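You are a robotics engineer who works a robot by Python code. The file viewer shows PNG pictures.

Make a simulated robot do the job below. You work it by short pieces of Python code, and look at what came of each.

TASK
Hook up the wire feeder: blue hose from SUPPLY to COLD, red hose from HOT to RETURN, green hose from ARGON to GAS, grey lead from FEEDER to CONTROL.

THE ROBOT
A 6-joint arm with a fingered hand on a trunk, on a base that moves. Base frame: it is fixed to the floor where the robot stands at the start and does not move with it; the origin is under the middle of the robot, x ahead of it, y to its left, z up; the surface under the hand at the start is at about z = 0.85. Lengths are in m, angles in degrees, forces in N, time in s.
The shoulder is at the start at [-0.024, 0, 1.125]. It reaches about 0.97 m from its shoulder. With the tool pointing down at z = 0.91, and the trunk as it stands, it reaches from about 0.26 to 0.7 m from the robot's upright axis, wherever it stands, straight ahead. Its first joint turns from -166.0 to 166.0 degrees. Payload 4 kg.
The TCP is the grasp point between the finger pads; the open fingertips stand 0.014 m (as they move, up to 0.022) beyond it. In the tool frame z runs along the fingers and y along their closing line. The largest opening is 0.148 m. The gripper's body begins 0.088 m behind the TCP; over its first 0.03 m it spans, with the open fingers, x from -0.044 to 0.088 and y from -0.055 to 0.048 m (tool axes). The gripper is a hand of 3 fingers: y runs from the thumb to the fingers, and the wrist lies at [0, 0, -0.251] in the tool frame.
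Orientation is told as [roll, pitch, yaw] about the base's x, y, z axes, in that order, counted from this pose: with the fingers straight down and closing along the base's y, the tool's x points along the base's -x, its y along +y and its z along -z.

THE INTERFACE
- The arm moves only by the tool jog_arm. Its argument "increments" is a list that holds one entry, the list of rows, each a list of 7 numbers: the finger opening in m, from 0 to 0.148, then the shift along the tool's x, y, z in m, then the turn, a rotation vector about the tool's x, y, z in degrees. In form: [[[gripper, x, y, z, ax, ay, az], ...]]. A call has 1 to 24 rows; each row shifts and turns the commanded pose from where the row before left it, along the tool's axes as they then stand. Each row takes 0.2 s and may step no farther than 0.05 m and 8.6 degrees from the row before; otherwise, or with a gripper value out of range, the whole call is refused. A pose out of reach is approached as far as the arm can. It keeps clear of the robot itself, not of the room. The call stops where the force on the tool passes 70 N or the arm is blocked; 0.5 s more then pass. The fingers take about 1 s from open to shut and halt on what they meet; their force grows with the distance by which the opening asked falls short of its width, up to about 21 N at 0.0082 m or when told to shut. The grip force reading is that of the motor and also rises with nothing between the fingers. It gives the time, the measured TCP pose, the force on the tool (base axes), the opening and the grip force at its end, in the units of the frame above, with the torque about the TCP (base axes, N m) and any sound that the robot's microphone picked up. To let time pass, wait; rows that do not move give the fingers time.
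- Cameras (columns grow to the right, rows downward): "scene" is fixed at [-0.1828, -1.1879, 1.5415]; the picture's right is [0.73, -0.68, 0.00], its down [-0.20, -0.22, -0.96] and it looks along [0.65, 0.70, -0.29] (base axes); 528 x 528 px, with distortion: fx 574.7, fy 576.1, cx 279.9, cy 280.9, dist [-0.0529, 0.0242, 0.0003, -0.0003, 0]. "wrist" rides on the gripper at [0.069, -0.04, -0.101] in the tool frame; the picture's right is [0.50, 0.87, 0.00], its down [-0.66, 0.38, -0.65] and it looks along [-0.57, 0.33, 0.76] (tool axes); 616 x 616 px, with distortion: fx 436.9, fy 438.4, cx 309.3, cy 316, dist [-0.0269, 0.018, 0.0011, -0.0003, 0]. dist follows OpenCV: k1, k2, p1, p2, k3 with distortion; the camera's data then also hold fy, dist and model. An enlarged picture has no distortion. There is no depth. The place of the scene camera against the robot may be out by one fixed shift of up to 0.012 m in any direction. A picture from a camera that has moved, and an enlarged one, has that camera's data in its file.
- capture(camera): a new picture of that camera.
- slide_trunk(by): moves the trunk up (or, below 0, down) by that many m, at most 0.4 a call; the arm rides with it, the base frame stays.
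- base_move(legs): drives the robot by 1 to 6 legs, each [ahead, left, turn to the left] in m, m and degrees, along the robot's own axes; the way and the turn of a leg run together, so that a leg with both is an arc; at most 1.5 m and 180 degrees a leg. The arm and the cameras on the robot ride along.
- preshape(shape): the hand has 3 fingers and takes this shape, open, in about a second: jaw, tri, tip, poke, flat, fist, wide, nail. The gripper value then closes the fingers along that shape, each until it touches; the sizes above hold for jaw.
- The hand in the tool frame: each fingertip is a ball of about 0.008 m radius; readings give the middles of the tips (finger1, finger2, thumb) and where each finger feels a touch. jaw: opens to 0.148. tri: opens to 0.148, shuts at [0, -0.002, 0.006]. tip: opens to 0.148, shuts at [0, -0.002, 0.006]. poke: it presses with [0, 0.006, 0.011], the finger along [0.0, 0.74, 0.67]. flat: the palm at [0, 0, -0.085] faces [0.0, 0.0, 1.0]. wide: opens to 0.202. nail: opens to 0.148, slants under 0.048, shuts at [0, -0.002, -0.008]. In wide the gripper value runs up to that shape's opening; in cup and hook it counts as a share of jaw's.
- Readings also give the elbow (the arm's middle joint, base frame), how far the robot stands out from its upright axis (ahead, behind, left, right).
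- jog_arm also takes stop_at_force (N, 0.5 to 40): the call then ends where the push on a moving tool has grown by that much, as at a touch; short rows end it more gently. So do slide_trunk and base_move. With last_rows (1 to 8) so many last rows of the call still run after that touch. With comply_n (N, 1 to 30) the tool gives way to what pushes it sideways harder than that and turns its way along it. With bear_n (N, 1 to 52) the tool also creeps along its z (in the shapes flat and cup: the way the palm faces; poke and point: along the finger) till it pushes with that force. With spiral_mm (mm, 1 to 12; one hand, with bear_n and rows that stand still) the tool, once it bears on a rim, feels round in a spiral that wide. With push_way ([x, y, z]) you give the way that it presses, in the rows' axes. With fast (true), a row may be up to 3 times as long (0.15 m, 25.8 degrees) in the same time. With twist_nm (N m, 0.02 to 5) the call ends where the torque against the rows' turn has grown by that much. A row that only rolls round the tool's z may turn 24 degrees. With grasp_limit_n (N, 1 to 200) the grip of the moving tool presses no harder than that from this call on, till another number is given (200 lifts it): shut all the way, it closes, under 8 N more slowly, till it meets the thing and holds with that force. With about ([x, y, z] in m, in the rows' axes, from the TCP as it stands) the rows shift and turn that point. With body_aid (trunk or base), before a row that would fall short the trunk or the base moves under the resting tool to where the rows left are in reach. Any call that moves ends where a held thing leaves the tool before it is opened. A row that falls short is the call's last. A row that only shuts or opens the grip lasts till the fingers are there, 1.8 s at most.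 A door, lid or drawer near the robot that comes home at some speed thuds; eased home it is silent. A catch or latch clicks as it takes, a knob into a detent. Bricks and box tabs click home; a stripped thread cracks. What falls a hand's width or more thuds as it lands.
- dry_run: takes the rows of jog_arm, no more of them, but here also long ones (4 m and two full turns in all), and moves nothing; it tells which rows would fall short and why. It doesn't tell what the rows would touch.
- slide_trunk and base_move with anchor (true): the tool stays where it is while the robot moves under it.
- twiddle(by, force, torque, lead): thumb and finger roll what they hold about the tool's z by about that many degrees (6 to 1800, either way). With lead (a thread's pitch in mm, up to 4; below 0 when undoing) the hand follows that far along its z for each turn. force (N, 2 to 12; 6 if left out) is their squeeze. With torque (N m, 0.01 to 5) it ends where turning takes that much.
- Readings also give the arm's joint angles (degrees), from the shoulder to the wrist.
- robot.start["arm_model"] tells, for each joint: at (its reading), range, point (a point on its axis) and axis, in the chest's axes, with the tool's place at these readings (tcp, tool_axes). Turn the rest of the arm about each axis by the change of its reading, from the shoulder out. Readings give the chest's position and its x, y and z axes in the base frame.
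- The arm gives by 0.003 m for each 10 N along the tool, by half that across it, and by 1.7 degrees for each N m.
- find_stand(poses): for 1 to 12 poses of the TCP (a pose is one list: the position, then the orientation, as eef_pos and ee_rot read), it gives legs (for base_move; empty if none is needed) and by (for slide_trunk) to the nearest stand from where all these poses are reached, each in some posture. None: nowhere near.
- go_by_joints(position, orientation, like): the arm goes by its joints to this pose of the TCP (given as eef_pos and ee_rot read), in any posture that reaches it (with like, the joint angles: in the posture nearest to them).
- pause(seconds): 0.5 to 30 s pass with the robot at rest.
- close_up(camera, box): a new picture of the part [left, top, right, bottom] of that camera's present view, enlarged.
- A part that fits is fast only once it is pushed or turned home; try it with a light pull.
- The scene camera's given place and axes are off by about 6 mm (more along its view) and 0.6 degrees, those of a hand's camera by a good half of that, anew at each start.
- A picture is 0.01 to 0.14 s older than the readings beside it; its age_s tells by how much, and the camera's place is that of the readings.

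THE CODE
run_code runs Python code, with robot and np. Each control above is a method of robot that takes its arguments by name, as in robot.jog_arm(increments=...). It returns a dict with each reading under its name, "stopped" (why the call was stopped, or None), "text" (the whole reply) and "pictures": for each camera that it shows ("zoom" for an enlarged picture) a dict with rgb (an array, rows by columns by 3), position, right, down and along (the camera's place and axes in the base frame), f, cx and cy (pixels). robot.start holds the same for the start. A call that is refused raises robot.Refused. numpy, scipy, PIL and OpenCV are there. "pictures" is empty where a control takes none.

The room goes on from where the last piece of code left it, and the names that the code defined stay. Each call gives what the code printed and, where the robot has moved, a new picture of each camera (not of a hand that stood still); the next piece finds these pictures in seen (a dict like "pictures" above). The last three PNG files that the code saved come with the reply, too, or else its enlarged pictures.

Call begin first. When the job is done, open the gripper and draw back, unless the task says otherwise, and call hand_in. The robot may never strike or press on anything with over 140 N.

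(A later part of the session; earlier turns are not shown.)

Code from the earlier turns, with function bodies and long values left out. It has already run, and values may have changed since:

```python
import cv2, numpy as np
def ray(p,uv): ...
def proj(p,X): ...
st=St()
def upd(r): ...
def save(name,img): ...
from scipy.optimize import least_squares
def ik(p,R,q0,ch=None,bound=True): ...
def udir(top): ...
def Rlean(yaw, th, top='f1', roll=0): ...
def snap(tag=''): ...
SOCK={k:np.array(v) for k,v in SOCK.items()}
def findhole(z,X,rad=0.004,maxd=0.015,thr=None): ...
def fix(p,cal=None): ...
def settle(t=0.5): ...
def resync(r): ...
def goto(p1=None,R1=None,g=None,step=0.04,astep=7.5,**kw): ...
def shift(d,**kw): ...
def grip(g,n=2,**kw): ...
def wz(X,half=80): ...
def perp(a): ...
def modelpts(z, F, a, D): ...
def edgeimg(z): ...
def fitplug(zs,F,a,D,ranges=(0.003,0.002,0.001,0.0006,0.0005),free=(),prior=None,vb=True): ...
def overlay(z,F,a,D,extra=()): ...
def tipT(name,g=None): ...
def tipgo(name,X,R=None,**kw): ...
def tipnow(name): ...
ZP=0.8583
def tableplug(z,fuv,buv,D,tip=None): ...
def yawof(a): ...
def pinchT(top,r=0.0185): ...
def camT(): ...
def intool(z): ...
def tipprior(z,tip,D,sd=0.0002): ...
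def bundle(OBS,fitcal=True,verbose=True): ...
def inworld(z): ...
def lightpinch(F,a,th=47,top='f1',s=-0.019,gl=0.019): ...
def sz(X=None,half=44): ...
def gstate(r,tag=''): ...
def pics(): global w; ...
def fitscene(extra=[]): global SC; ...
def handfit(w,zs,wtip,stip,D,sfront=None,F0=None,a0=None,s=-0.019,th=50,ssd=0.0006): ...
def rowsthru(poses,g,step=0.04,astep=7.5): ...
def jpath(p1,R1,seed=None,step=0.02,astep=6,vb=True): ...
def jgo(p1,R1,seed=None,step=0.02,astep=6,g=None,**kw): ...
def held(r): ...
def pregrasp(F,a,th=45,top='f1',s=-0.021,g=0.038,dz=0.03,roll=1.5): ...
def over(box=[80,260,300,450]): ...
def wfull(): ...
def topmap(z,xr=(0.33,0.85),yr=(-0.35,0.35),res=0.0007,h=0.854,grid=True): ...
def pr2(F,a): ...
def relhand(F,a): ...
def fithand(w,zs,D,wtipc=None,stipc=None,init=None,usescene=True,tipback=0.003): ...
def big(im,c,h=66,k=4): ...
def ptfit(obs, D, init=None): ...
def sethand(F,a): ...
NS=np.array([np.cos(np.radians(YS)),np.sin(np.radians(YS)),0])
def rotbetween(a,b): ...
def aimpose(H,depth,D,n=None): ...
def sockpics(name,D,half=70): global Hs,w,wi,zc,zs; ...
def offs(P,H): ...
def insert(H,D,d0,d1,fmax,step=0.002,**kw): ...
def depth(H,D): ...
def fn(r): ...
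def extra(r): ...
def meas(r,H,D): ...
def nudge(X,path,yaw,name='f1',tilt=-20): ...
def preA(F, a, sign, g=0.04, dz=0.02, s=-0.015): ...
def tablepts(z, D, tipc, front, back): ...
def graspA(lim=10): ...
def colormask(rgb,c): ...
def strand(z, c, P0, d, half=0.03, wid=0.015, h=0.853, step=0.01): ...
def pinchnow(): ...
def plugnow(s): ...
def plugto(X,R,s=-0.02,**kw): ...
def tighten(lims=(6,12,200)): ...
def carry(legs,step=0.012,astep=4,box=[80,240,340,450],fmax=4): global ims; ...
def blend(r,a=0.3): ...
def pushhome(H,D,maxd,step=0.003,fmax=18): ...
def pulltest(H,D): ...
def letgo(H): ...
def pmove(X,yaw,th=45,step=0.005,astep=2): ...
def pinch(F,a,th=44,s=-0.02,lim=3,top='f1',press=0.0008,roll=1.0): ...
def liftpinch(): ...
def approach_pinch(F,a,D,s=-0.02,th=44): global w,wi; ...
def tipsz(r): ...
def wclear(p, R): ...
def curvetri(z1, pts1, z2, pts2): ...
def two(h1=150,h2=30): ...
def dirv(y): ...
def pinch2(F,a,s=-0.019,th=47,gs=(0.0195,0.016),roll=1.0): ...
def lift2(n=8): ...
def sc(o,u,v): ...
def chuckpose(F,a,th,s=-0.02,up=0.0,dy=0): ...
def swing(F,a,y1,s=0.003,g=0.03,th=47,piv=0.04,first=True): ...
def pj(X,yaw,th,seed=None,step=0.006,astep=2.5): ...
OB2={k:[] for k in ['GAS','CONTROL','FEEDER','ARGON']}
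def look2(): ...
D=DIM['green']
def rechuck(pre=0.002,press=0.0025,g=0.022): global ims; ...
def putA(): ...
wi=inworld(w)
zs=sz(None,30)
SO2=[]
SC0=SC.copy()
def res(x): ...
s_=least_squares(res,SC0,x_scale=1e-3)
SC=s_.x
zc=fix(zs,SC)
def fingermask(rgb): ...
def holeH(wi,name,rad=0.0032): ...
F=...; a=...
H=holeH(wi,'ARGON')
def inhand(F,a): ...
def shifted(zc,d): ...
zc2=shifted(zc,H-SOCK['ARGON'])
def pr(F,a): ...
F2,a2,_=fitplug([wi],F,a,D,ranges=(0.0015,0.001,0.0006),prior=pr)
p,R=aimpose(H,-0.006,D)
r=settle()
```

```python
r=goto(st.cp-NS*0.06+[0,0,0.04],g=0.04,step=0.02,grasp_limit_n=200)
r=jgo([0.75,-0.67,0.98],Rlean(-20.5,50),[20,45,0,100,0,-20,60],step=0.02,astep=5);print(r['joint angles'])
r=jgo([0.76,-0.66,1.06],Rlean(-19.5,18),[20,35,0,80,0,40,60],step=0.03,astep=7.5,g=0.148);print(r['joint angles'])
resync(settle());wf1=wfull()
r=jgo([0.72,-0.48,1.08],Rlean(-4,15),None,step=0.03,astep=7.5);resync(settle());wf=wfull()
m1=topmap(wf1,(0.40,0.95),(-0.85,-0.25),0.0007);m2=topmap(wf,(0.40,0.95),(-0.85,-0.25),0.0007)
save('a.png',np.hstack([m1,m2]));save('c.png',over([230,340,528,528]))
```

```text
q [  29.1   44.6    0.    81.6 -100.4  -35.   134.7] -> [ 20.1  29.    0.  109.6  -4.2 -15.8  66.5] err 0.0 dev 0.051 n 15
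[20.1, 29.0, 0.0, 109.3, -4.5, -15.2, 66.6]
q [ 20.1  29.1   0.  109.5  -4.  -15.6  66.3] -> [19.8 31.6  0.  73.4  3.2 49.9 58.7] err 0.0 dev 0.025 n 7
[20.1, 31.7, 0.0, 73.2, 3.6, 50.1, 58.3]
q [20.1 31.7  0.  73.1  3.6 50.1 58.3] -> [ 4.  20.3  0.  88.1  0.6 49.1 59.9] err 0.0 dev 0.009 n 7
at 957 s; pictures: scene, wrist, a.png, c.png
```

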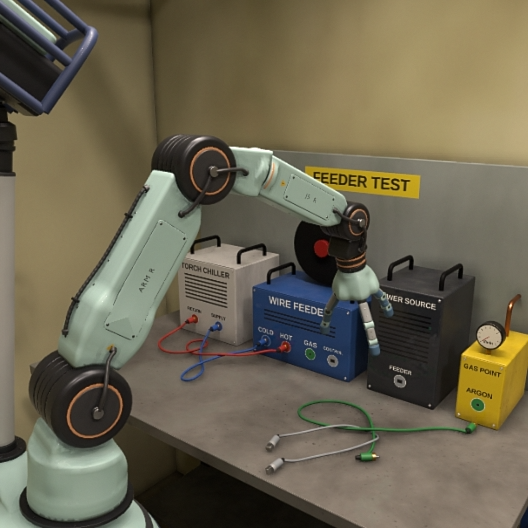

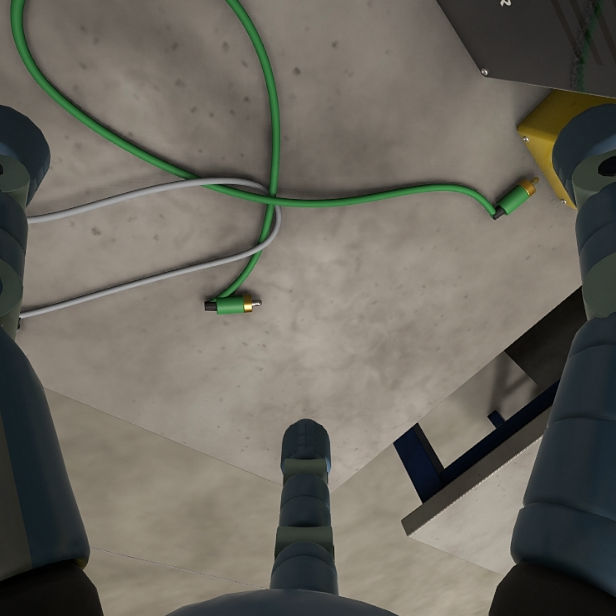

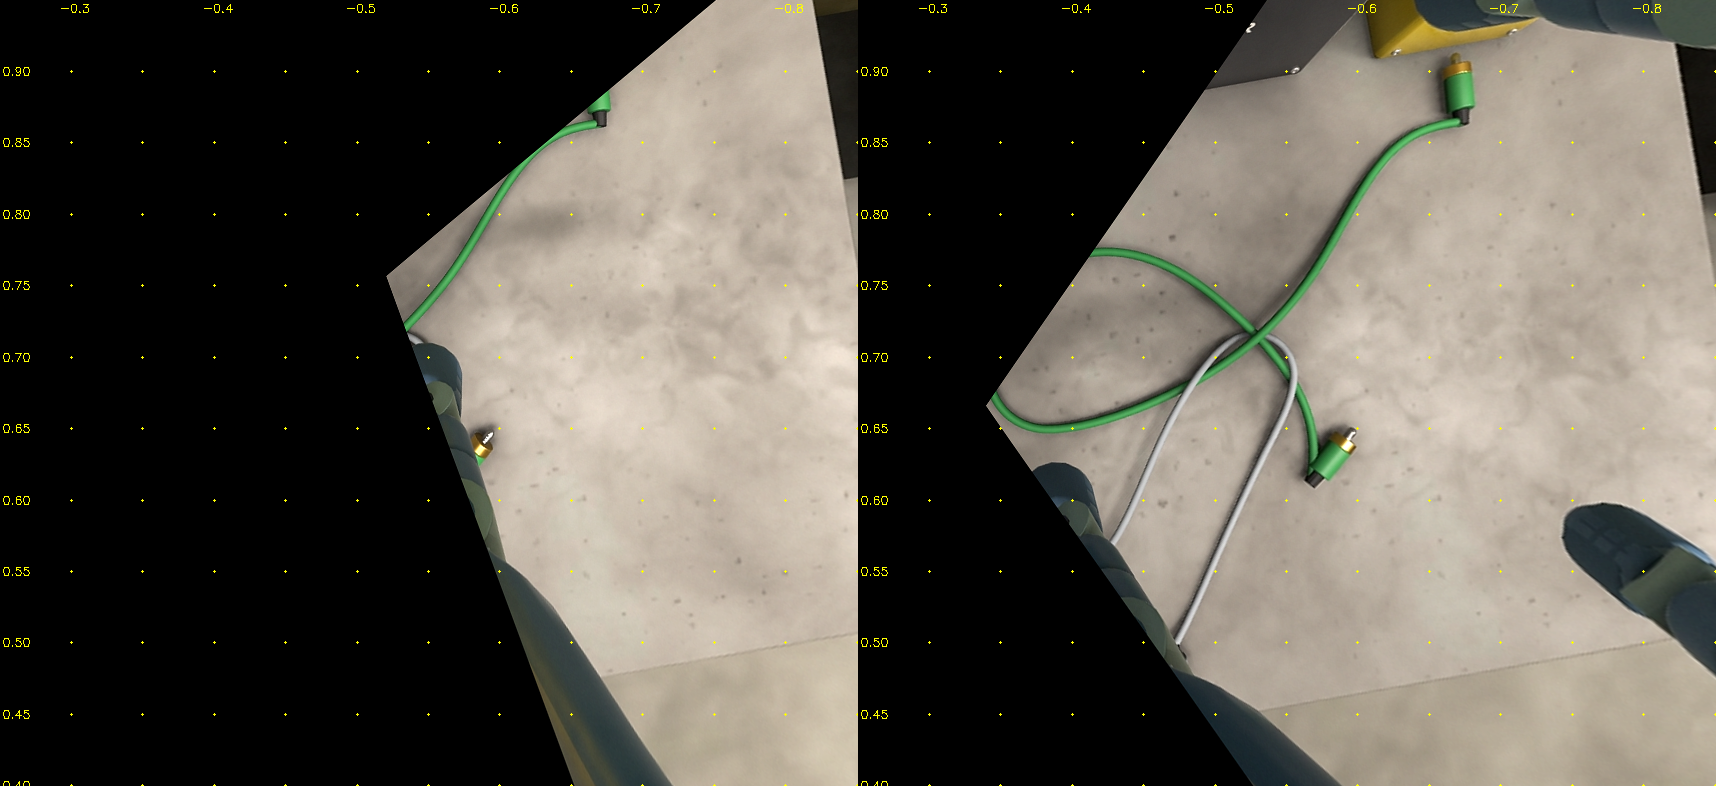

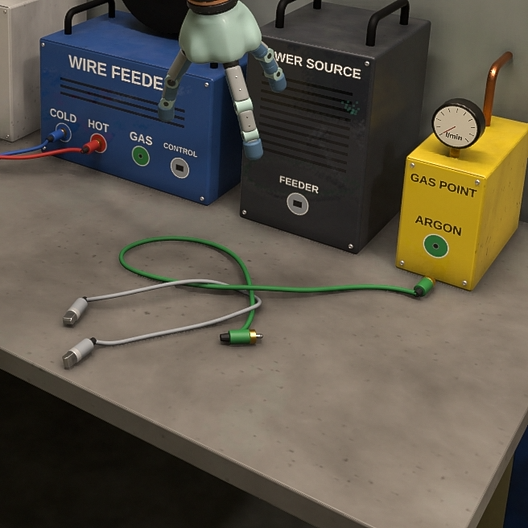

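```python
r=jgo([0.70,-0.68,0.97],Rlean(-23,15),None,step=0.03,astep=7.5,g=0.06)
r=jgo([0.70,-0.68,0.93],Rlean(-23,45),[23,45,0,100,0,-20,60],step=0.02,astep=5);print(r['joint angles'])
r=upd(robot.preshape(shape='nail'));st.g=0.148
r=grip(0.024,3);gstate(r)
ims=[]
for th in (45,30):
    R=Rlean(-23,th,'f1',0)
    r=goto(np.array([0.70,-0.68,0.885])-R@pinchnow(),R,step=0.01,astep=4)
    r=shift([0,0,-0.035],step=0.002,stop_at_force=2.5)
    r=shift([0,0,-0.001],a=0);gstate(r);print(th,tipsz(r))
    ims.append(np.vstack([cv2.resize(wz(st.cp,150)['rgb'],(440,440)),cv2.resize(sz(None,30)['rgb'],(440,440))]))
    r=shift([0,0,0.02],step=0.01)
save('a.png',np.hstack(ims))
```

```text
q [ 3.9 20.4  0.  87.9  0.4 48.9 60.2] -> [23.1 31.9  0.  88.7  4.6 37.5 57.4] err 0.0 dev 0.011 n 8
q [23.2 31.9  0.  88.7  4.7 37.5 57.3] -> [ 22.3  30.7   0.  115.3  -4.2 -18.1  66.8] err 0.0 dev 0.019 n 9
[22.4, 30.6, 0.0, 115.7, -4.5, -18.3, 66.6]
 t965.1 gap 0.0232 F 0.0 tips(u,l,z) [[19.8, 0.6, -8.0], [-10.2, 17.2, -7.9], [-10.5, -16.9, -7.8]] touch [None, None, None] ft [0.9, -0.2, -0.5] 
STOPPED stopped in row 14: the force on the tool changed by as much as was asked; the commanded pose now lies on the row's line, as far along as the tool got
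 t970.1 gap 0.0238 F 0.2 tips(u,l,z) [[19.8, 0.6, -8.0], [-10.2, 17.2, -7.9], [-10.5, -16.9, -7.8]] touch [None, None, [-16.3, -18.6, -0.7]] ft [0.0, -0.1, 2.6] 
45 [0.8823 0.8612 0.8608]
STOPPED stopped in row 16: the force on the tool changed by as much as was asked; the commanded pose now lies on the row's line, as far along as the tool got
 t976.2 gap 0.0239 F 0.0 tips(u,l,z) [[19.8, 0.6, -8.0], [-10.2, 17.2, -7.9], [-10.5, -16.9, -7.8]] touch [None, None, [-14.6, -17.3, 0.5]] ft [-0.6, -0.3, 3.5] 
30 [0.8767 0.8601 0.8599]
at 977 s; pictures: scene, wrist, a.png
```

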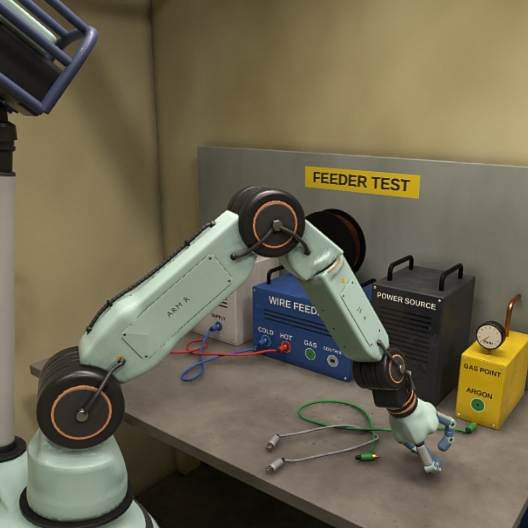

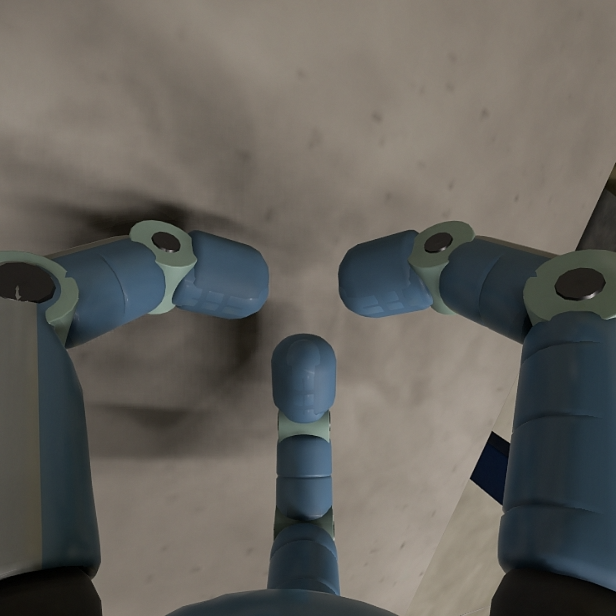

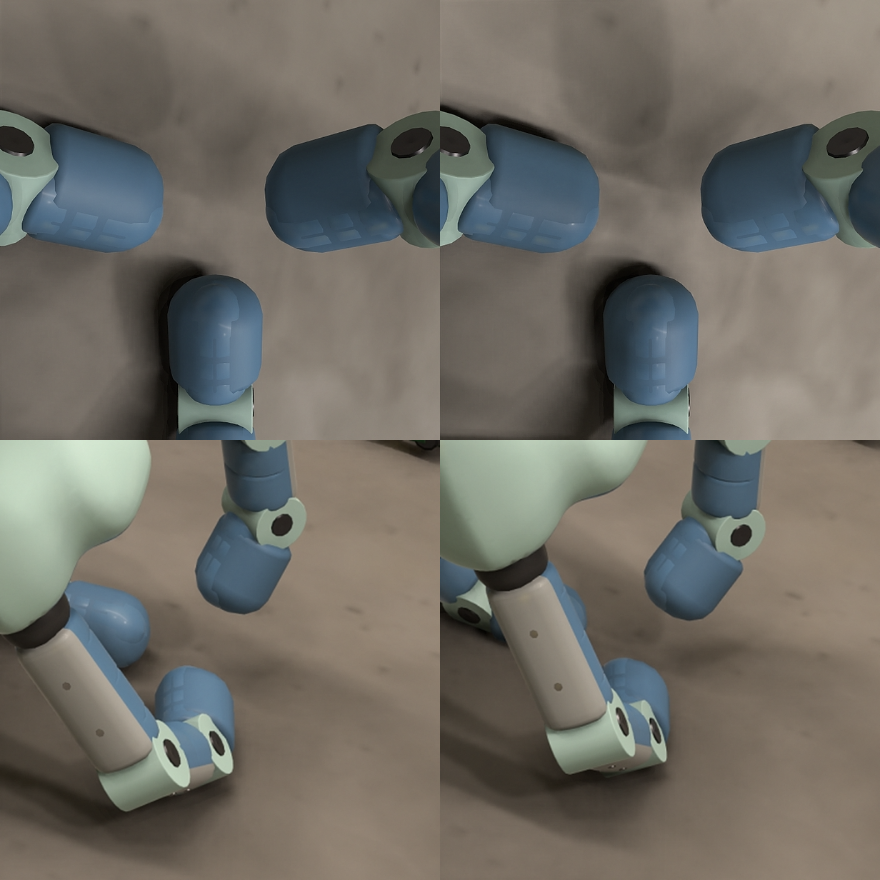

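```python
r=shift([0,0,0.03],step=0.015)
r=upd(robot.preshape(shape='jaw'));st.g=0.148
r=grip(0.034,3);gstate(r)
F=np.array([0.9015,-0.6685,ZP]);a=dirv(3)
R=Rlean(3,47,'f1',1.0);p=F+a*-0.023-R@pinchT('f1')
r=jgo(p+[-0.04,0,0.035],R,None,step=0.02,astep=4,g=0.032);print(r['joint angles'])
r=goto(p+[-0.012,0,0.02],R,step=0.01);r=settle()
w=wz(st.cp+st.cR@np.array([0,0,0.03]),130);wi=inworld(w)
holeH(inworld(wz(SOCK['ARGON'],60)),'ARGON')
save('a.png',overlay(wi,F,a,D))
```

```text
t981.9 gap 0.0341 F 0.1 tips(u,l,z) [[24.9, 0.2, 6.2], [-12.4, 21.4, 5.7], [-13.0, -21.1, 5.7]] touch [None, None, None] ft [0.0, 0.6, -0.1] 
q [  22.4   34.3    0.   104.8 -105.    -1.7  167.5] -> [ 24.3  48.4   0.   83.2 -83.3 -22.4 126.6] err 0.0 dev 0.007 n 8
[24.4, 48.5, 0.0, 82.9, -84.2, -22.3, 127.7]
hole [ 0.9143 -0.6577  0.9024] [-0.   4.1  1.5]
at 986 s; pictures: scene, wrist, a.png
```

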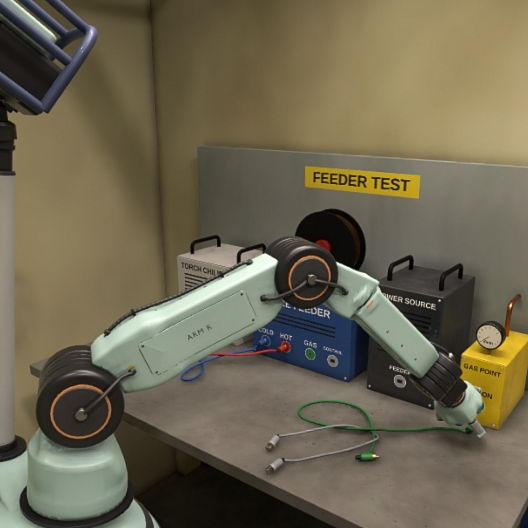

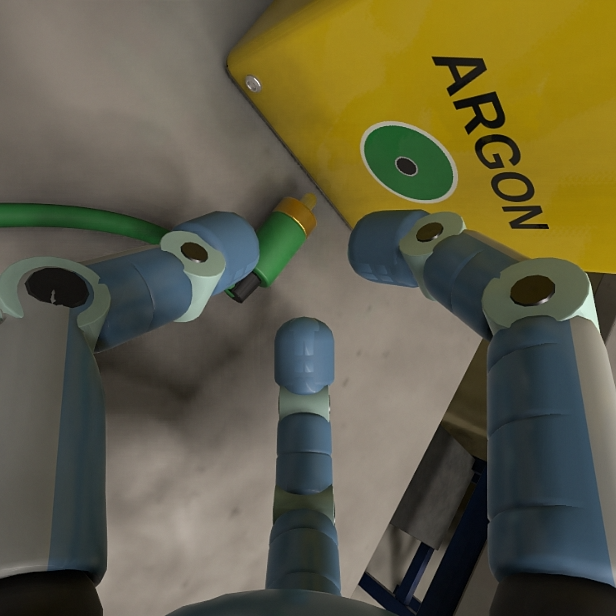

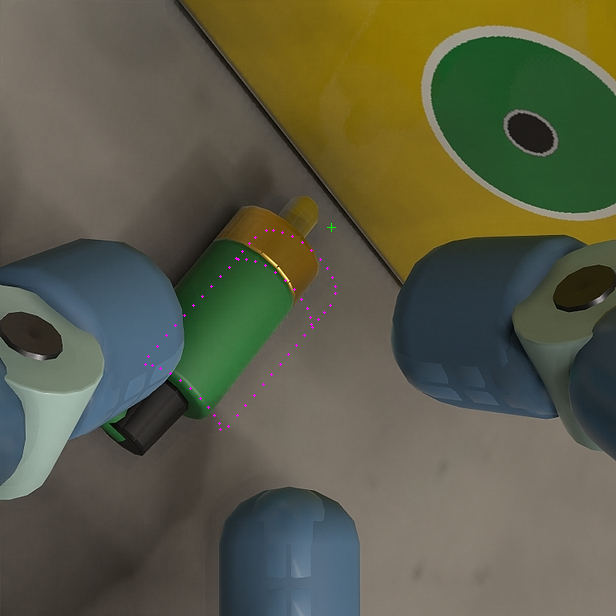

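```python
F,a=tablepts(wi,D,(303,210),(278,240),(167,390))
wi['mask']=fingermask(wi['rgb'])
F2,a2,_=fitplug([wi],F,a,D,ranges=(0.002,0.001,0.0006),prior=lambda F,a:[(F[2]-ZP)/0.0005,a[2]/0.01])
save('b.png',overlay(wi,F2,a2,D))
F,a=F2.copy(),dirv(yawof(a2));print('collar to face',(SOCK['ARGON']-F)@NS)
def pinch3(F,a,s=-0.021,th=47,roll=1.0,g0=0.030):
    r=pregrasp(F,a,th,'f1',s,g=g0,dz=0.008,roll=roll)
    r=grip(0.0255,2,grasp_limit_n=200)
    r=shift([0,0,-0.011],step=0.001,stop_at_force=2.5);print('touch at',((st.cp-st.gp)*1000).round(1))
    r=goto(st.cp+[0,0,-0.003],a=0);gstate(r)
    for g in (0.0195,0.016):
        r=grip(g,2);r=settle(0.7);gstate(r,g)
    print(tipsz(r))
    if r['gripper_force']<2:r=grip(0.012,2,grasp_limit_n=3);r=settle();gstate(r)
    st.Ft=st.cR.T@(np.array([F[0],F[1],ZP])-(st.cp+[0,0,0.001]));st.at=st.cR.T@dirv(yawof(a))
    return r
r=pinch3(F,a,-0.023)
r=lift2()
if held(r):r=shift([-0.008,0,0.006],step=0.002);r=settle();gstate(r)
w=wz(st.cp+st.cR@np.array([0,0,0.015]),110);wi=inworld(w)
save('a.png',overlay(wi,plugnow(0),st.cR@st.at,D))
```

```text
F [ 0.9012 -0.6632  0.8583] yaw 7.6 len 0.0376 0.0307
F [ 0.9015 -0.6638  0.857 ] yaw 6.2 pitch 0.2 inl 51/56 {}
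collar to face 0.013743585275052405
STOPPED stopped in row 9: the force on the tool changed by as much as was asked; the commanded pose now lies on the row's line, as far along as the tool got
touch at [0.8 1.2 0.8]
 t991.0 gap 0.0251 F 0.1 tips(u,l,z) [[20.4, -0.5, 6.6], [-10.6, 17.6, 6.3], [-10.2, -17.3, 5.4]] touch [None, [-6.2, 2.9, 3.8], [-4.4, 1.2, 9.1]] ft [-0.7, 1.7, 5.2] 
0.0195 t992.8 gap 0.0171 F 1.0 tips(u,l,z) [[12.8, -0.1, 4.2], [-6.2, 15.3, 5.5], [-8.1, -12.6, 5.4]] touch [None, [-0.6, -7.4, 0.4], [-2.4, 2.8, 6.1]] ft [-0.8, 0.3, 3.6] 
0.016 t994.4 gap 0.0157 F 0.0 tips(u,l,z) [[14.8, 0.3, 6.2], [-7.8, 15.0, 6.4], [-7.5, -13.7, 5.7]] touch [None, [-1.4, -6.1, -1.0], [-2.7, 3.6, 5.3]] ft [-0.9, 1.1, 4.6] 
[0.8755 0.8585 0.8597]
 t995.4 gap 0.0152 F 3.0 tips(u,l,z) [[12.4, -0.1, 4.2], [-6.7, 14.7, 5.7], [-7.1, -13.0, 6.4]] touch [None, [-1.2, -4.9, -0.4], [-2.6, 3.0, 4.4]] ft [-1.2, 0.8, 3.9] 
 t999.8 gap 0.0148 F 2.7 tips(u,l,z) [[12.4, -0.1, 4.2], [-6.7, 14.7, 5.7], [-7.1, -13.0, 6.4]] touch [None, [-0.7, -6.4, 0.5], [-0.6, 5.9, 1.4]] ft [-0.1, 0.8, 0.9] 
[0.8849 0.8696 0.8692]
 t1001.7 gap 0.0148 F 2.9 tips(u,l,z) [[12.4, -0.1, 4.2], [-6.7, 14.7, 5.7], [-7.1, -13.0, 6.4]] touch [None, [0.1, -6.5, 0.3], [-1.8, 6.3, 1.3]] ft [0.4, 0.1, 0.0]
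at 1002 s; pictures: scene, wrist, b.png, a.png
```

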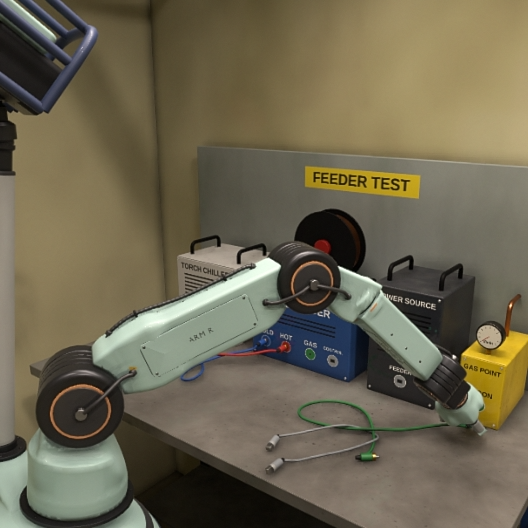

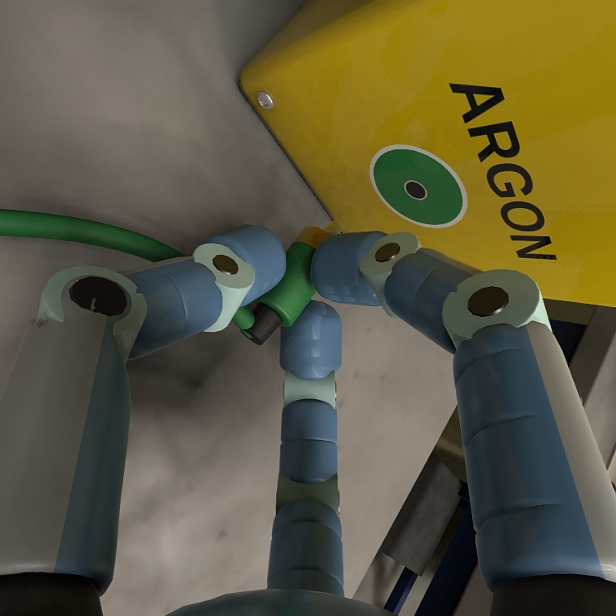

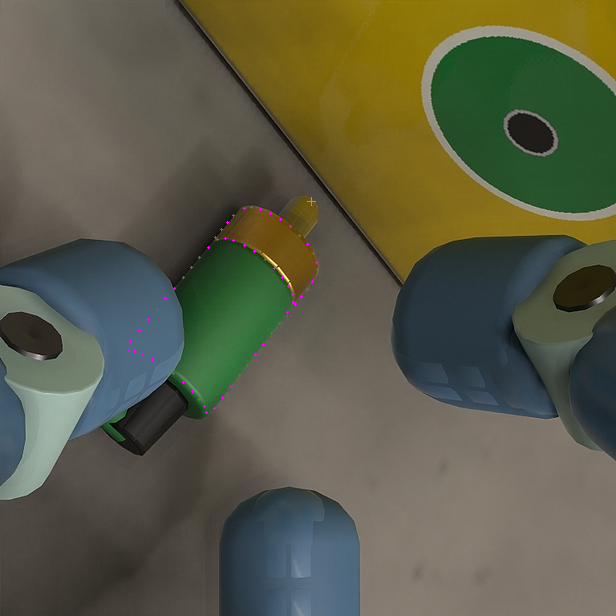

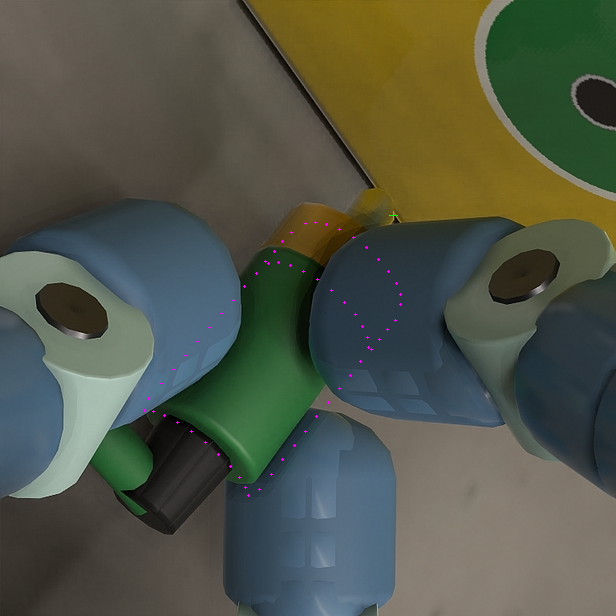

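```python
def inprior(l0=0.0003,u0=-0.0075,sl=0.0005,su=0.0007):
    def pr(F,a):s,l,u=inhand(F,a);return [(l-l0)/sl,(u-u0)/su]
    return pr
def handfit(wi,pts,D,pr,edges=True):
    F0,a0=plugnow(0),st.cR@st.at;e1,e2=perp(a0)
    def un(x):a=a0+x[3]*e1*30+x[4]*e2*30;return F0+x[:3],a/np.linalg.norm(a)
    def pt(F,a,k=1):
        out=list(pr(F,a))
        for s,uv,sd in pts:P=F+a*s;out+=list((proj(wi,P)-uv)/wi['f']*((P-wi['position'])@wi['along'])/sd/k)
        return out
    so=least_squares(lambda x:np.r_[pt(*un(x)),x/0.02],np.zeros(5),x_scale=1e-3);F,a=un(so.x);relhand(F,a)
    if edges:
        wi['mask']=fingermask(wi['rgb'])
        F,a,_=fitplug([wi],F,a,D,ranges=(0.001,0.0006),prior=pt)
    sethand(F,a);print(np.round(pt(F,a),1));return F,a
def ringpts(z,X,name):
    # outline of the coloured disc round a socket
    hsv=cv2.cvtColor(cv2.GaussianBlur(z['rgb'],(0,0),1),cv2.COLOR_RGB2HSV).astype(int)
    m=((hsv[...,0]>48)&(hsv[...,0]<85)&(hsv[...,1]>90)).astype(np.uint8)
    n,lab,stt,cen=cv2.connectedComponentsWithStats(m);uv=proj(z,X)
    i=min([j for j in range(1,n) if stt[j,4]>1500],key=lambda j:np.linalg.norm(cen[j]-uv))
    c=max(cv2.findContours((lab==i).astype(np.uint8),cv2.RETR_EXTERNAL,cv2.CHAIN_APPROX_NONE)[0],key=len)[::4,0].astype(float)
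    fm=fingermask(z['rgb']) if name=='ARGON' else np.zeros(m.shape,bool)
    return np.array([q for q in c if 3<q[0]<612 and 3<q[1]<612 and not fm[int(q[1]),int(q[0])]])
def ringfit(z,X,name,rad=None):
    c=ringpts(z,X,name);rs=[ray(z,q) for q in c];o=rs[0][0];dd=np.array([d for _,d in rs])
    def res(x):
        C=X+x[:3];P=o+dd*(((C-o)@NS)/(dd@NS))[:,None];rr=np.linalg.norm(P-C,axis=1)
        return np.r_[(rr-(rad or x[3]))/0.0001,(x[:3]@NS/1e-5 if rad is None else x[3])]
    so=least_squares(res,[0,0,0,0.015],loss='cauchy',x_scale=1e-3)
    return X+so.x[:3],so.x[3],np.median(abs(so.fun))
for z,uv in OB2['ARGON']:print(ringfit(z,SOCK['ARGON'],'ARGON'))
F,a=handfit(wi,[(0.0075,(374,206),0.0003),(-0.03,(202,437),0.0006),(-0.04,(152,510),0.0006)],D,inprior())
save('b.png',overlay(wi,F,a,D))
H=np.array([0.9143,-0.6577,0.9024])
p,R=aimpose(H,-0.012,D);r=goto(p,R,step=0.003,astep=1.2);r=settle();gstate(r)
w=wz(plugnow(0.005),115);wi=inworld(w);save('a.png',overlay(wi,plugnow(0),st.cR@st.at,D,[H]))
print(ringfit(wi,H,'ARGON'))
```

```text
(array([ 0.9151, -0.662 ,  0.9012]), np.float64(0.01453419711518759), np.float64(0.3457637362921234))
(array([ 0.915 , -0.6614,  0.9011]), np.float64(0.01456988987631724), np.float64(0.22968338640913868))
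(array([ 0.9151, -0.6617,  0.9007]), np.float64(0.014553551702704892), np.float64(0.2765374289446197))
centroid s -18.8, axis offset lat 0.6 up -7.1 mm, lean 49.9 side -1.8
F [ 0.8955 -0.6637  0.8732] yaw 8.1 pitch -1.1 inl 36/37 {}
centroid s -18.5, axis offset lat 1.0 up -7.7 mm, lean 48.3 side -1.8
[ 1.5 -0.3  0.7  1.1 -0.6  0.5 -1.1 -0.3]
 t1004.4 gap 0.0148 F 3.2 tips(u,l,z) [[12.4, -0.1, 4.2], [-6.7, 14.7, 5.7], [-7.1, -13.0, 6.4]] touch [None, [0.3, -6.3, -0.3], [-1.6, 6.4, 0.8]] ft [-0.5, 0.4, -0.6] 
(array([ 0.9143, -0.6579,  0.9024]), np.float64(0.014293688259868676), np.float64(0.5753676864534741))
at 1004 s; pictures: scene, wrist, b.png, a.png
```

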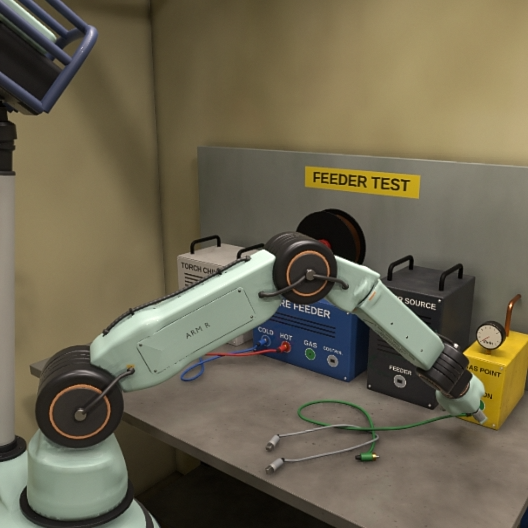

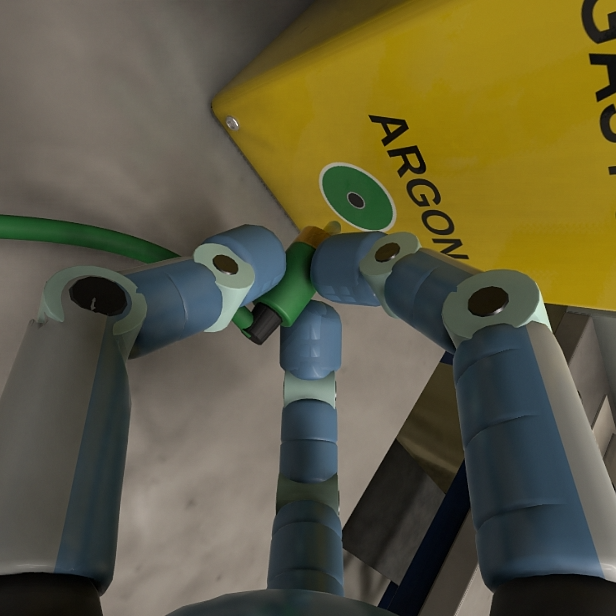

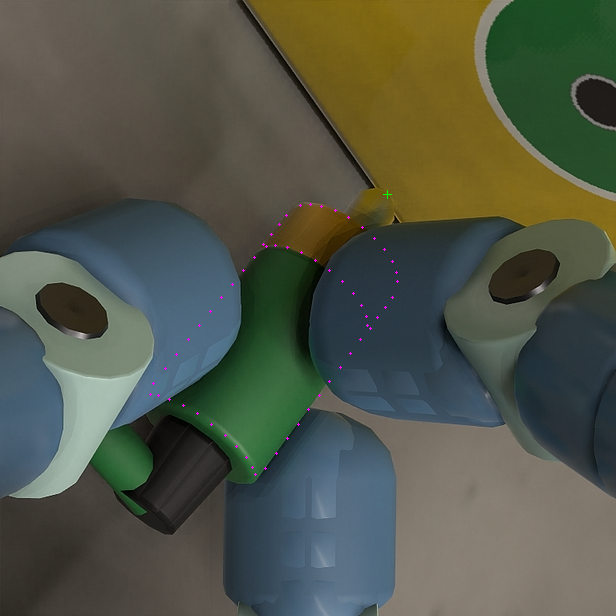

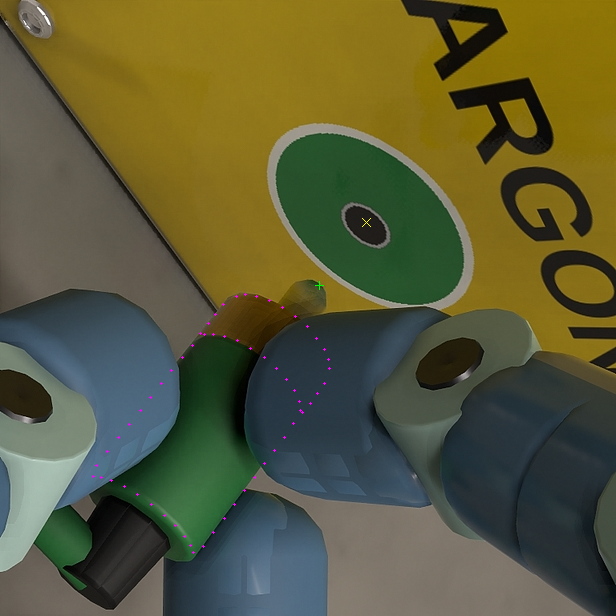

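```python
H,_,e=ringfit(wi,H,'ARGON',0.01455);print(H,offs(H,SOCK['ARGON']),e)
p,R=aimpose(H,-0.004,D);r=goto(p,R,step=0.002,astep=1,a=0.3);r=settle()
ims=[]
def snap():
    w=wz(H-NS*0.012,100);wi=inworld(w);return overlay(wi,plugnow(0),st.cR@st.at,D,[H])[::1,::1],wi
im,wi=snap();ims.append(im[100:500,100:500])
for i in range(6):
    r=shift(NS*0.002,step=0.001,a=0);r2=settle();print(depth(H,D).round(1),meas(r2,H,D),fn(r2),r2['gripper_force'],[t is not None for t in (r2.get('touch') or [])],extra(r))
    if fn(r2)[0]<-2.0 or not held(r2):break
im,wi=snap();ims.append(im[100:500,100:500]);gstate(r2)
save('a.png',cv2.resize(np.hstack(ims),None,fx=1.5,fy=1.5))
```

```text
[ 0.9162 -0.6588  0.9004] [ 1.6059  2.6757 -0.4015] 0.5843492865923241
[-2.2 -0.2  0.3] [-3.7 -1.1  1.6] [-0.2 -0.3 -0.4] 2.5 [False, True, True] []
[-0.2 -0.2  0.3] [-0.7 -0.7  1. ] [-0.7 -0.1  0.1] 3.1 [False, True, True] []
[ 1.8 -0.2  0.3] [ 0.4 -0.9  0.8] [-0.6  0.1  0.3] 2.7 [False, True, True] []
[ 3.8 -0.2  0.3] [ 2.5 -0.1  1.2] [-2.4 -0.1  0.6] 3.2 [False, True, True] []
 t1011.4 gap 0.0147 F 3.2 tips(u,l,z) [[12.4, -0.1, 4.2], [-5.9, 14.7, 6.1], [-7.1, -13.0, 6.4]] touch [None, [-1.5, -5.8, 0.2], [-1.5, 6.3, 0.3]] ft [-2.3, -0.5, 0.6]
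at 1011 s; pictures: scene, wrist, a.png
```

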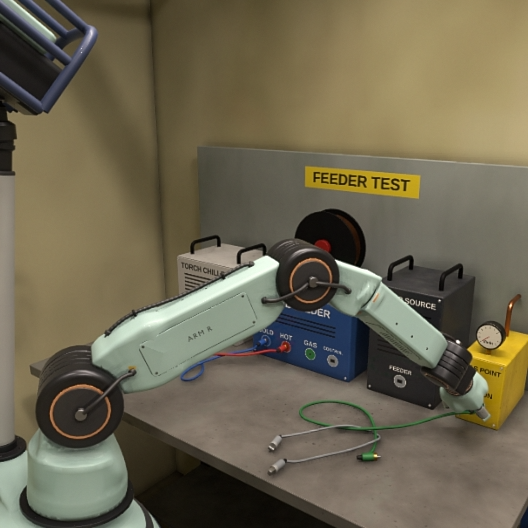

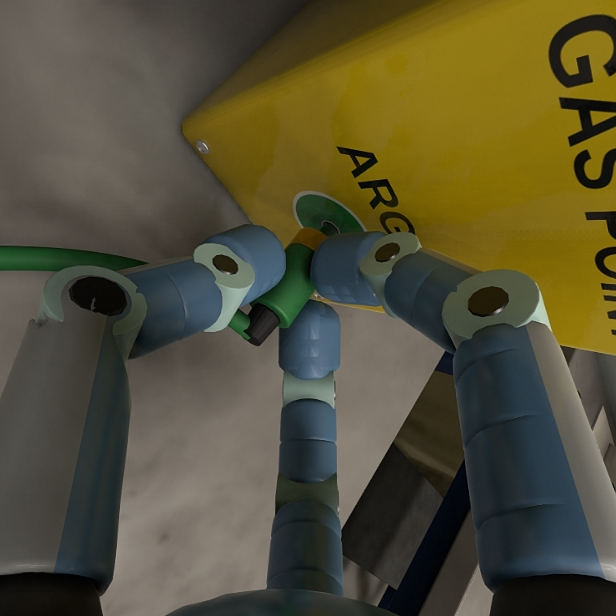

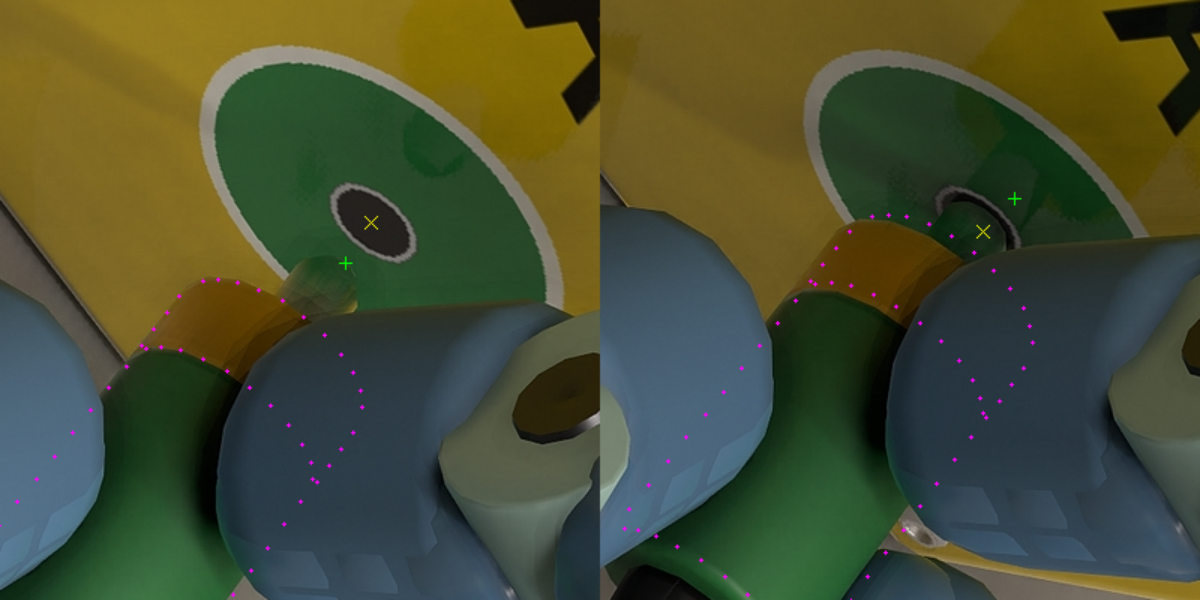

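```python
ims=[]
for i in range(3):
    r=shift(NS*0.0015,step=0.001,a=0);r2=settle();print(depth(H,D).round(1),meas(r2,H,D),fn(r2),r2['gripper_force'],[t is not None for t in (r2.get('touch') or [])],extra(r))
    im,wi=snap();ims.append(im[100:500,100:500])
    if fn(r2)[0]<-6 or not held(r2):break
gstate(r2)
save('a.png',cv2.resize(np.hstack(ims),None,fx=1.3,fy=1.3))
```

```text
[ 5.3 -0.2  0.3] [ 3.  -0.9 -0.1] [-3.  -1.   0.7] 3.5 [False, True, True] []
[ 6.8 -0.2  0.3] [ 4.4 -0.5  1.7] [-2.5 -0.3  0.5] 3.0 [False, True, True] []
[ 8.3 -0.2  0.3] [ 6.2 -1.8  0.8] [-3.   1.3  0.1] 2.9 [False, True, True] []
 t1015.2 gap 0.0146 F 2.9 tips(u,l,z) [[9.8, -0.4, 3.9], [-6.0, 14.3, 4.3], [-7.1, -13.0, 6.4]] touch [None, [-0.7, -5.7, 2.9], [0.3, 5.9, -0.2]] ft [-3.2, 0.7, 0.1]
at 1015 s; pictures: scene, wrist, a.png
```

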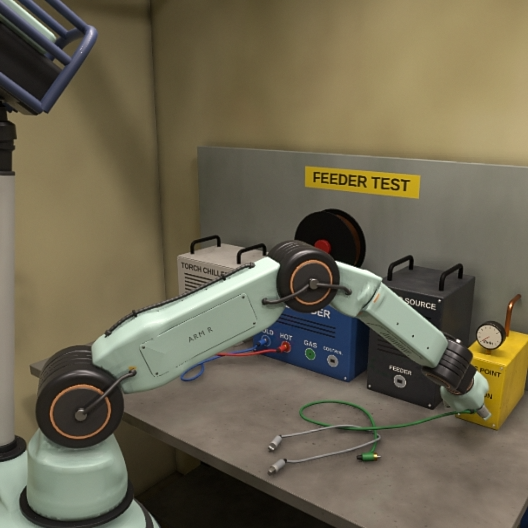

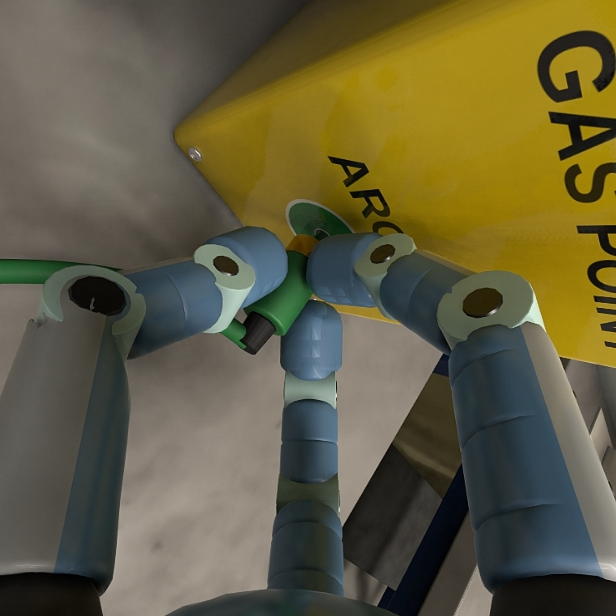

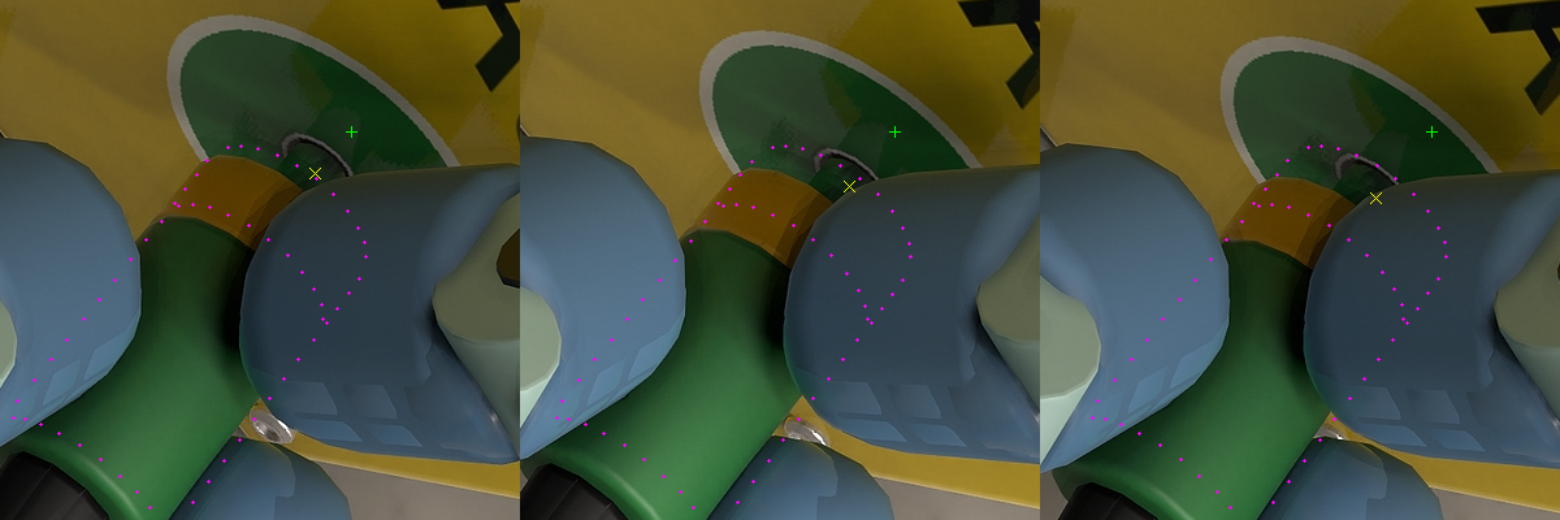

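```python
ims=[]
for i in range(5):
    r=shift(-NS*0.0012,step=0.001,a=0);r2=settle(0.8);print(depth(H,D).round(1),meas(r2,H,D),fn(r2),r2['gripper_force'],[t is not None for t in (r2.get('touch') or [])],extra(r))
    if i in(1,3,4):im,wi=snap();ims.append(im[100:500,100:500])
    if fn(r2)[0]>1.5 or not held(r2):break
im,wi=snap();ims.append(im[100:500,100:500])
gstate(r2)
save('a.png',cv2.resize(np.hstack(ims[-3:]),None,fx=1.3,fy=1.3))
```

```text
[ 7.1 -0.2  0.3] [ 5.  -0.4  0.1] [-1.1  0.7 -0.1] 3.1 [False, True, True] []
[ 5.9 -0.2  0.3] [ 4.8 -0.4  0.1] [-0.5 -0.9  0.1] 2.8 [False, True, True] []
[ 4.7 -0.2  0.3] [ 4.5 -1.1  1.7] [ 0.2 -1.   0.2] 2.9 [False, True, True] []
[ 3.5 -0.2  0.3] [ 2.4 -0.4  0.5] [ 0.4 -0.2  0. ] 3.0 [False, True, True] []
[ 2.3 -0.2  0.3] [ 0.4 -1.  -1. ] [-0.3  0.6 -0.3] 2.9 [False, True, True] []
 t1021.9 gap 0.014 F 2.9 tips(u,l,z) [[9.8, -0.4, 3.9], [-6.4, 14.8, 5.5], [-7.1, -13.0, 6.4]] touch [None, [-1.9, -5.8, 1.5], [-1.7, 5.7, 0.9]] ft [-0.4, 0.5, -0.3]
at 1022 s; pictures: scene, wrist, a.png
```

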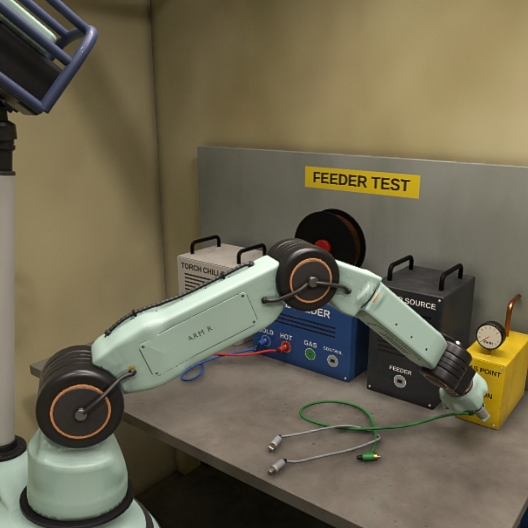

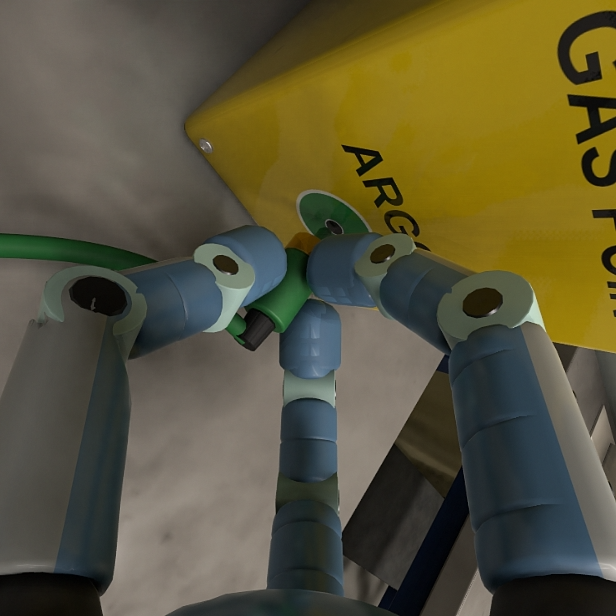

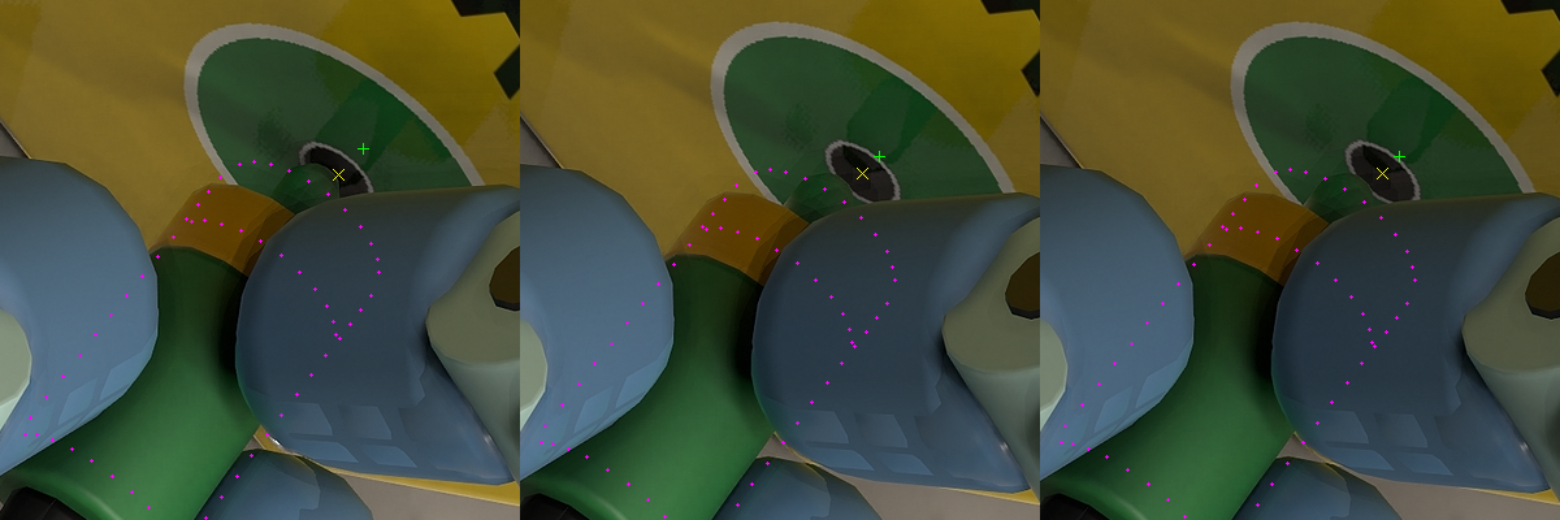

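```python
r=pmove([0.86,-0.668,0.885],10,47,step=0.004,astep=2)
q=np.array(r['joint angles']);legs=[([0.78,-0.70,0.885],20),([0.68,-0.695,0.888],45),([0.585,-0.64,0.888],70),([0.545,-0.565,0.885],70)]
for X,yaw in legs:
    R=Rlean(yaw,45);q,e=ik(np.array(X)-R@pinchnow(),R,q);print(q,e)
ims=[]
for X,yaw in legs:
    if not held(r):break
    r=pj(X,yaw,45,None,step=0.006,astep=2.2);ims.append(over([240,360,500,528])[::1,::1][:400])
save('c.png',np.vstack([np.hstack(ims[:2]),np.hstack(ims[-2:])]) if len(ims)>1 else ims[0])
```

```text
t1023.9 gap 0.014 F 3.4 tips(u,l,z) [[9.8, -0.4, 3.9], [-5.8, 14.1, 5.8], [-7.1, -13.0, 6.4]] touch [None, [-1.8, -5.3, 1.2], [-1.9, 6.7, 0.6]] ft [-0.3, 0.0, -0.4] 
[  32.8   49.4    0.    83.  -100.6  -38.3  123.6] 0.0
[  41.    48.4    0.    86.1 -115.9  -58.   109.3] 0.0
[  42.    45.     0.    94.1 -129.2  -67.8   93.4] 0.0
[  38.3   38.     0.   111.6 -122.7  -59.9   85.4] 0.0
q [ 24.7  53.1   0.   74.7 -95.7 -26.8 133.6] -> [  32.8   49.4    0.    83.  -100.6  -38.3  123.6] err 0.0 dev 0.003 n 15
 t1027.4 gap 0.014 F 3.2 tips(u,l,z) [[9.8, -0.4, 3.9], [-6.1, 14.4, 5.6], [-7.1, -13.0, 6.4]] touch [None, [-1.4, -5.3, 1.4], [-1.3, 6.0, 0.3]] ft [0.4, 0.6, -0.4] 
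q [  32.9   49.4    0.    83.  -100.7  -38.4  123.7] -> [  41.    48.4    0.    86.2 -115.9  -58.   109.3] err 0.0 dev 0.004 n 17
 t1031.8 gap 0.014 F 2.8 tips(u,l,z) [[9.8, -0.4, 3.9], [-6.1, 14.4, 5.6], [-7.1, -13.0, 6.4]] touch [None, [-1.6, -5.1, 1.8], [-0.6, 6.0, 0.7]] ft [0.1, 0.4, -0.6] 
q [  41.    48.3    0.    86.3 -115.9  -58.   109.4] -> [  42.    45.     0.    94.2 -129.2  -67.7   93.4] err 0.0 dev 0.003 n 19
 t1035.9 gap 0.014 F 3.2 tips(u,l,z) [[9.8, -0.4, 3.9], [-6.1, 14.4, 5.6], [-7.1, -13.0, 6.4]] touch [None, [-1.5, -5.0, 0.8], [-1.5, 6.2, 0.7]] ft [0.8, 0.3, -1.1] 
q [  42.    45.     0.    94.2 -129.2  -67.7   93.6] -> [  38.3   38.     0.   111.6 -122.7  -59.9   85.4] err 0.0 dev 0.003 n 15
 t1040.0 gap 0.014 F 3.3 tips(u,l,z) [[9.8, -0.4, 3.9], [-6.1, 14.4, 5.6], [-7.1, -13.0, 6.4]] touch [None, [-1.8, -6.0, 1.8], [-1.1, 6.1, 1.1]] ft [-0.6, -0.3, -0.6]
at 1040 s; pictures: scene, wrist, c.png
```

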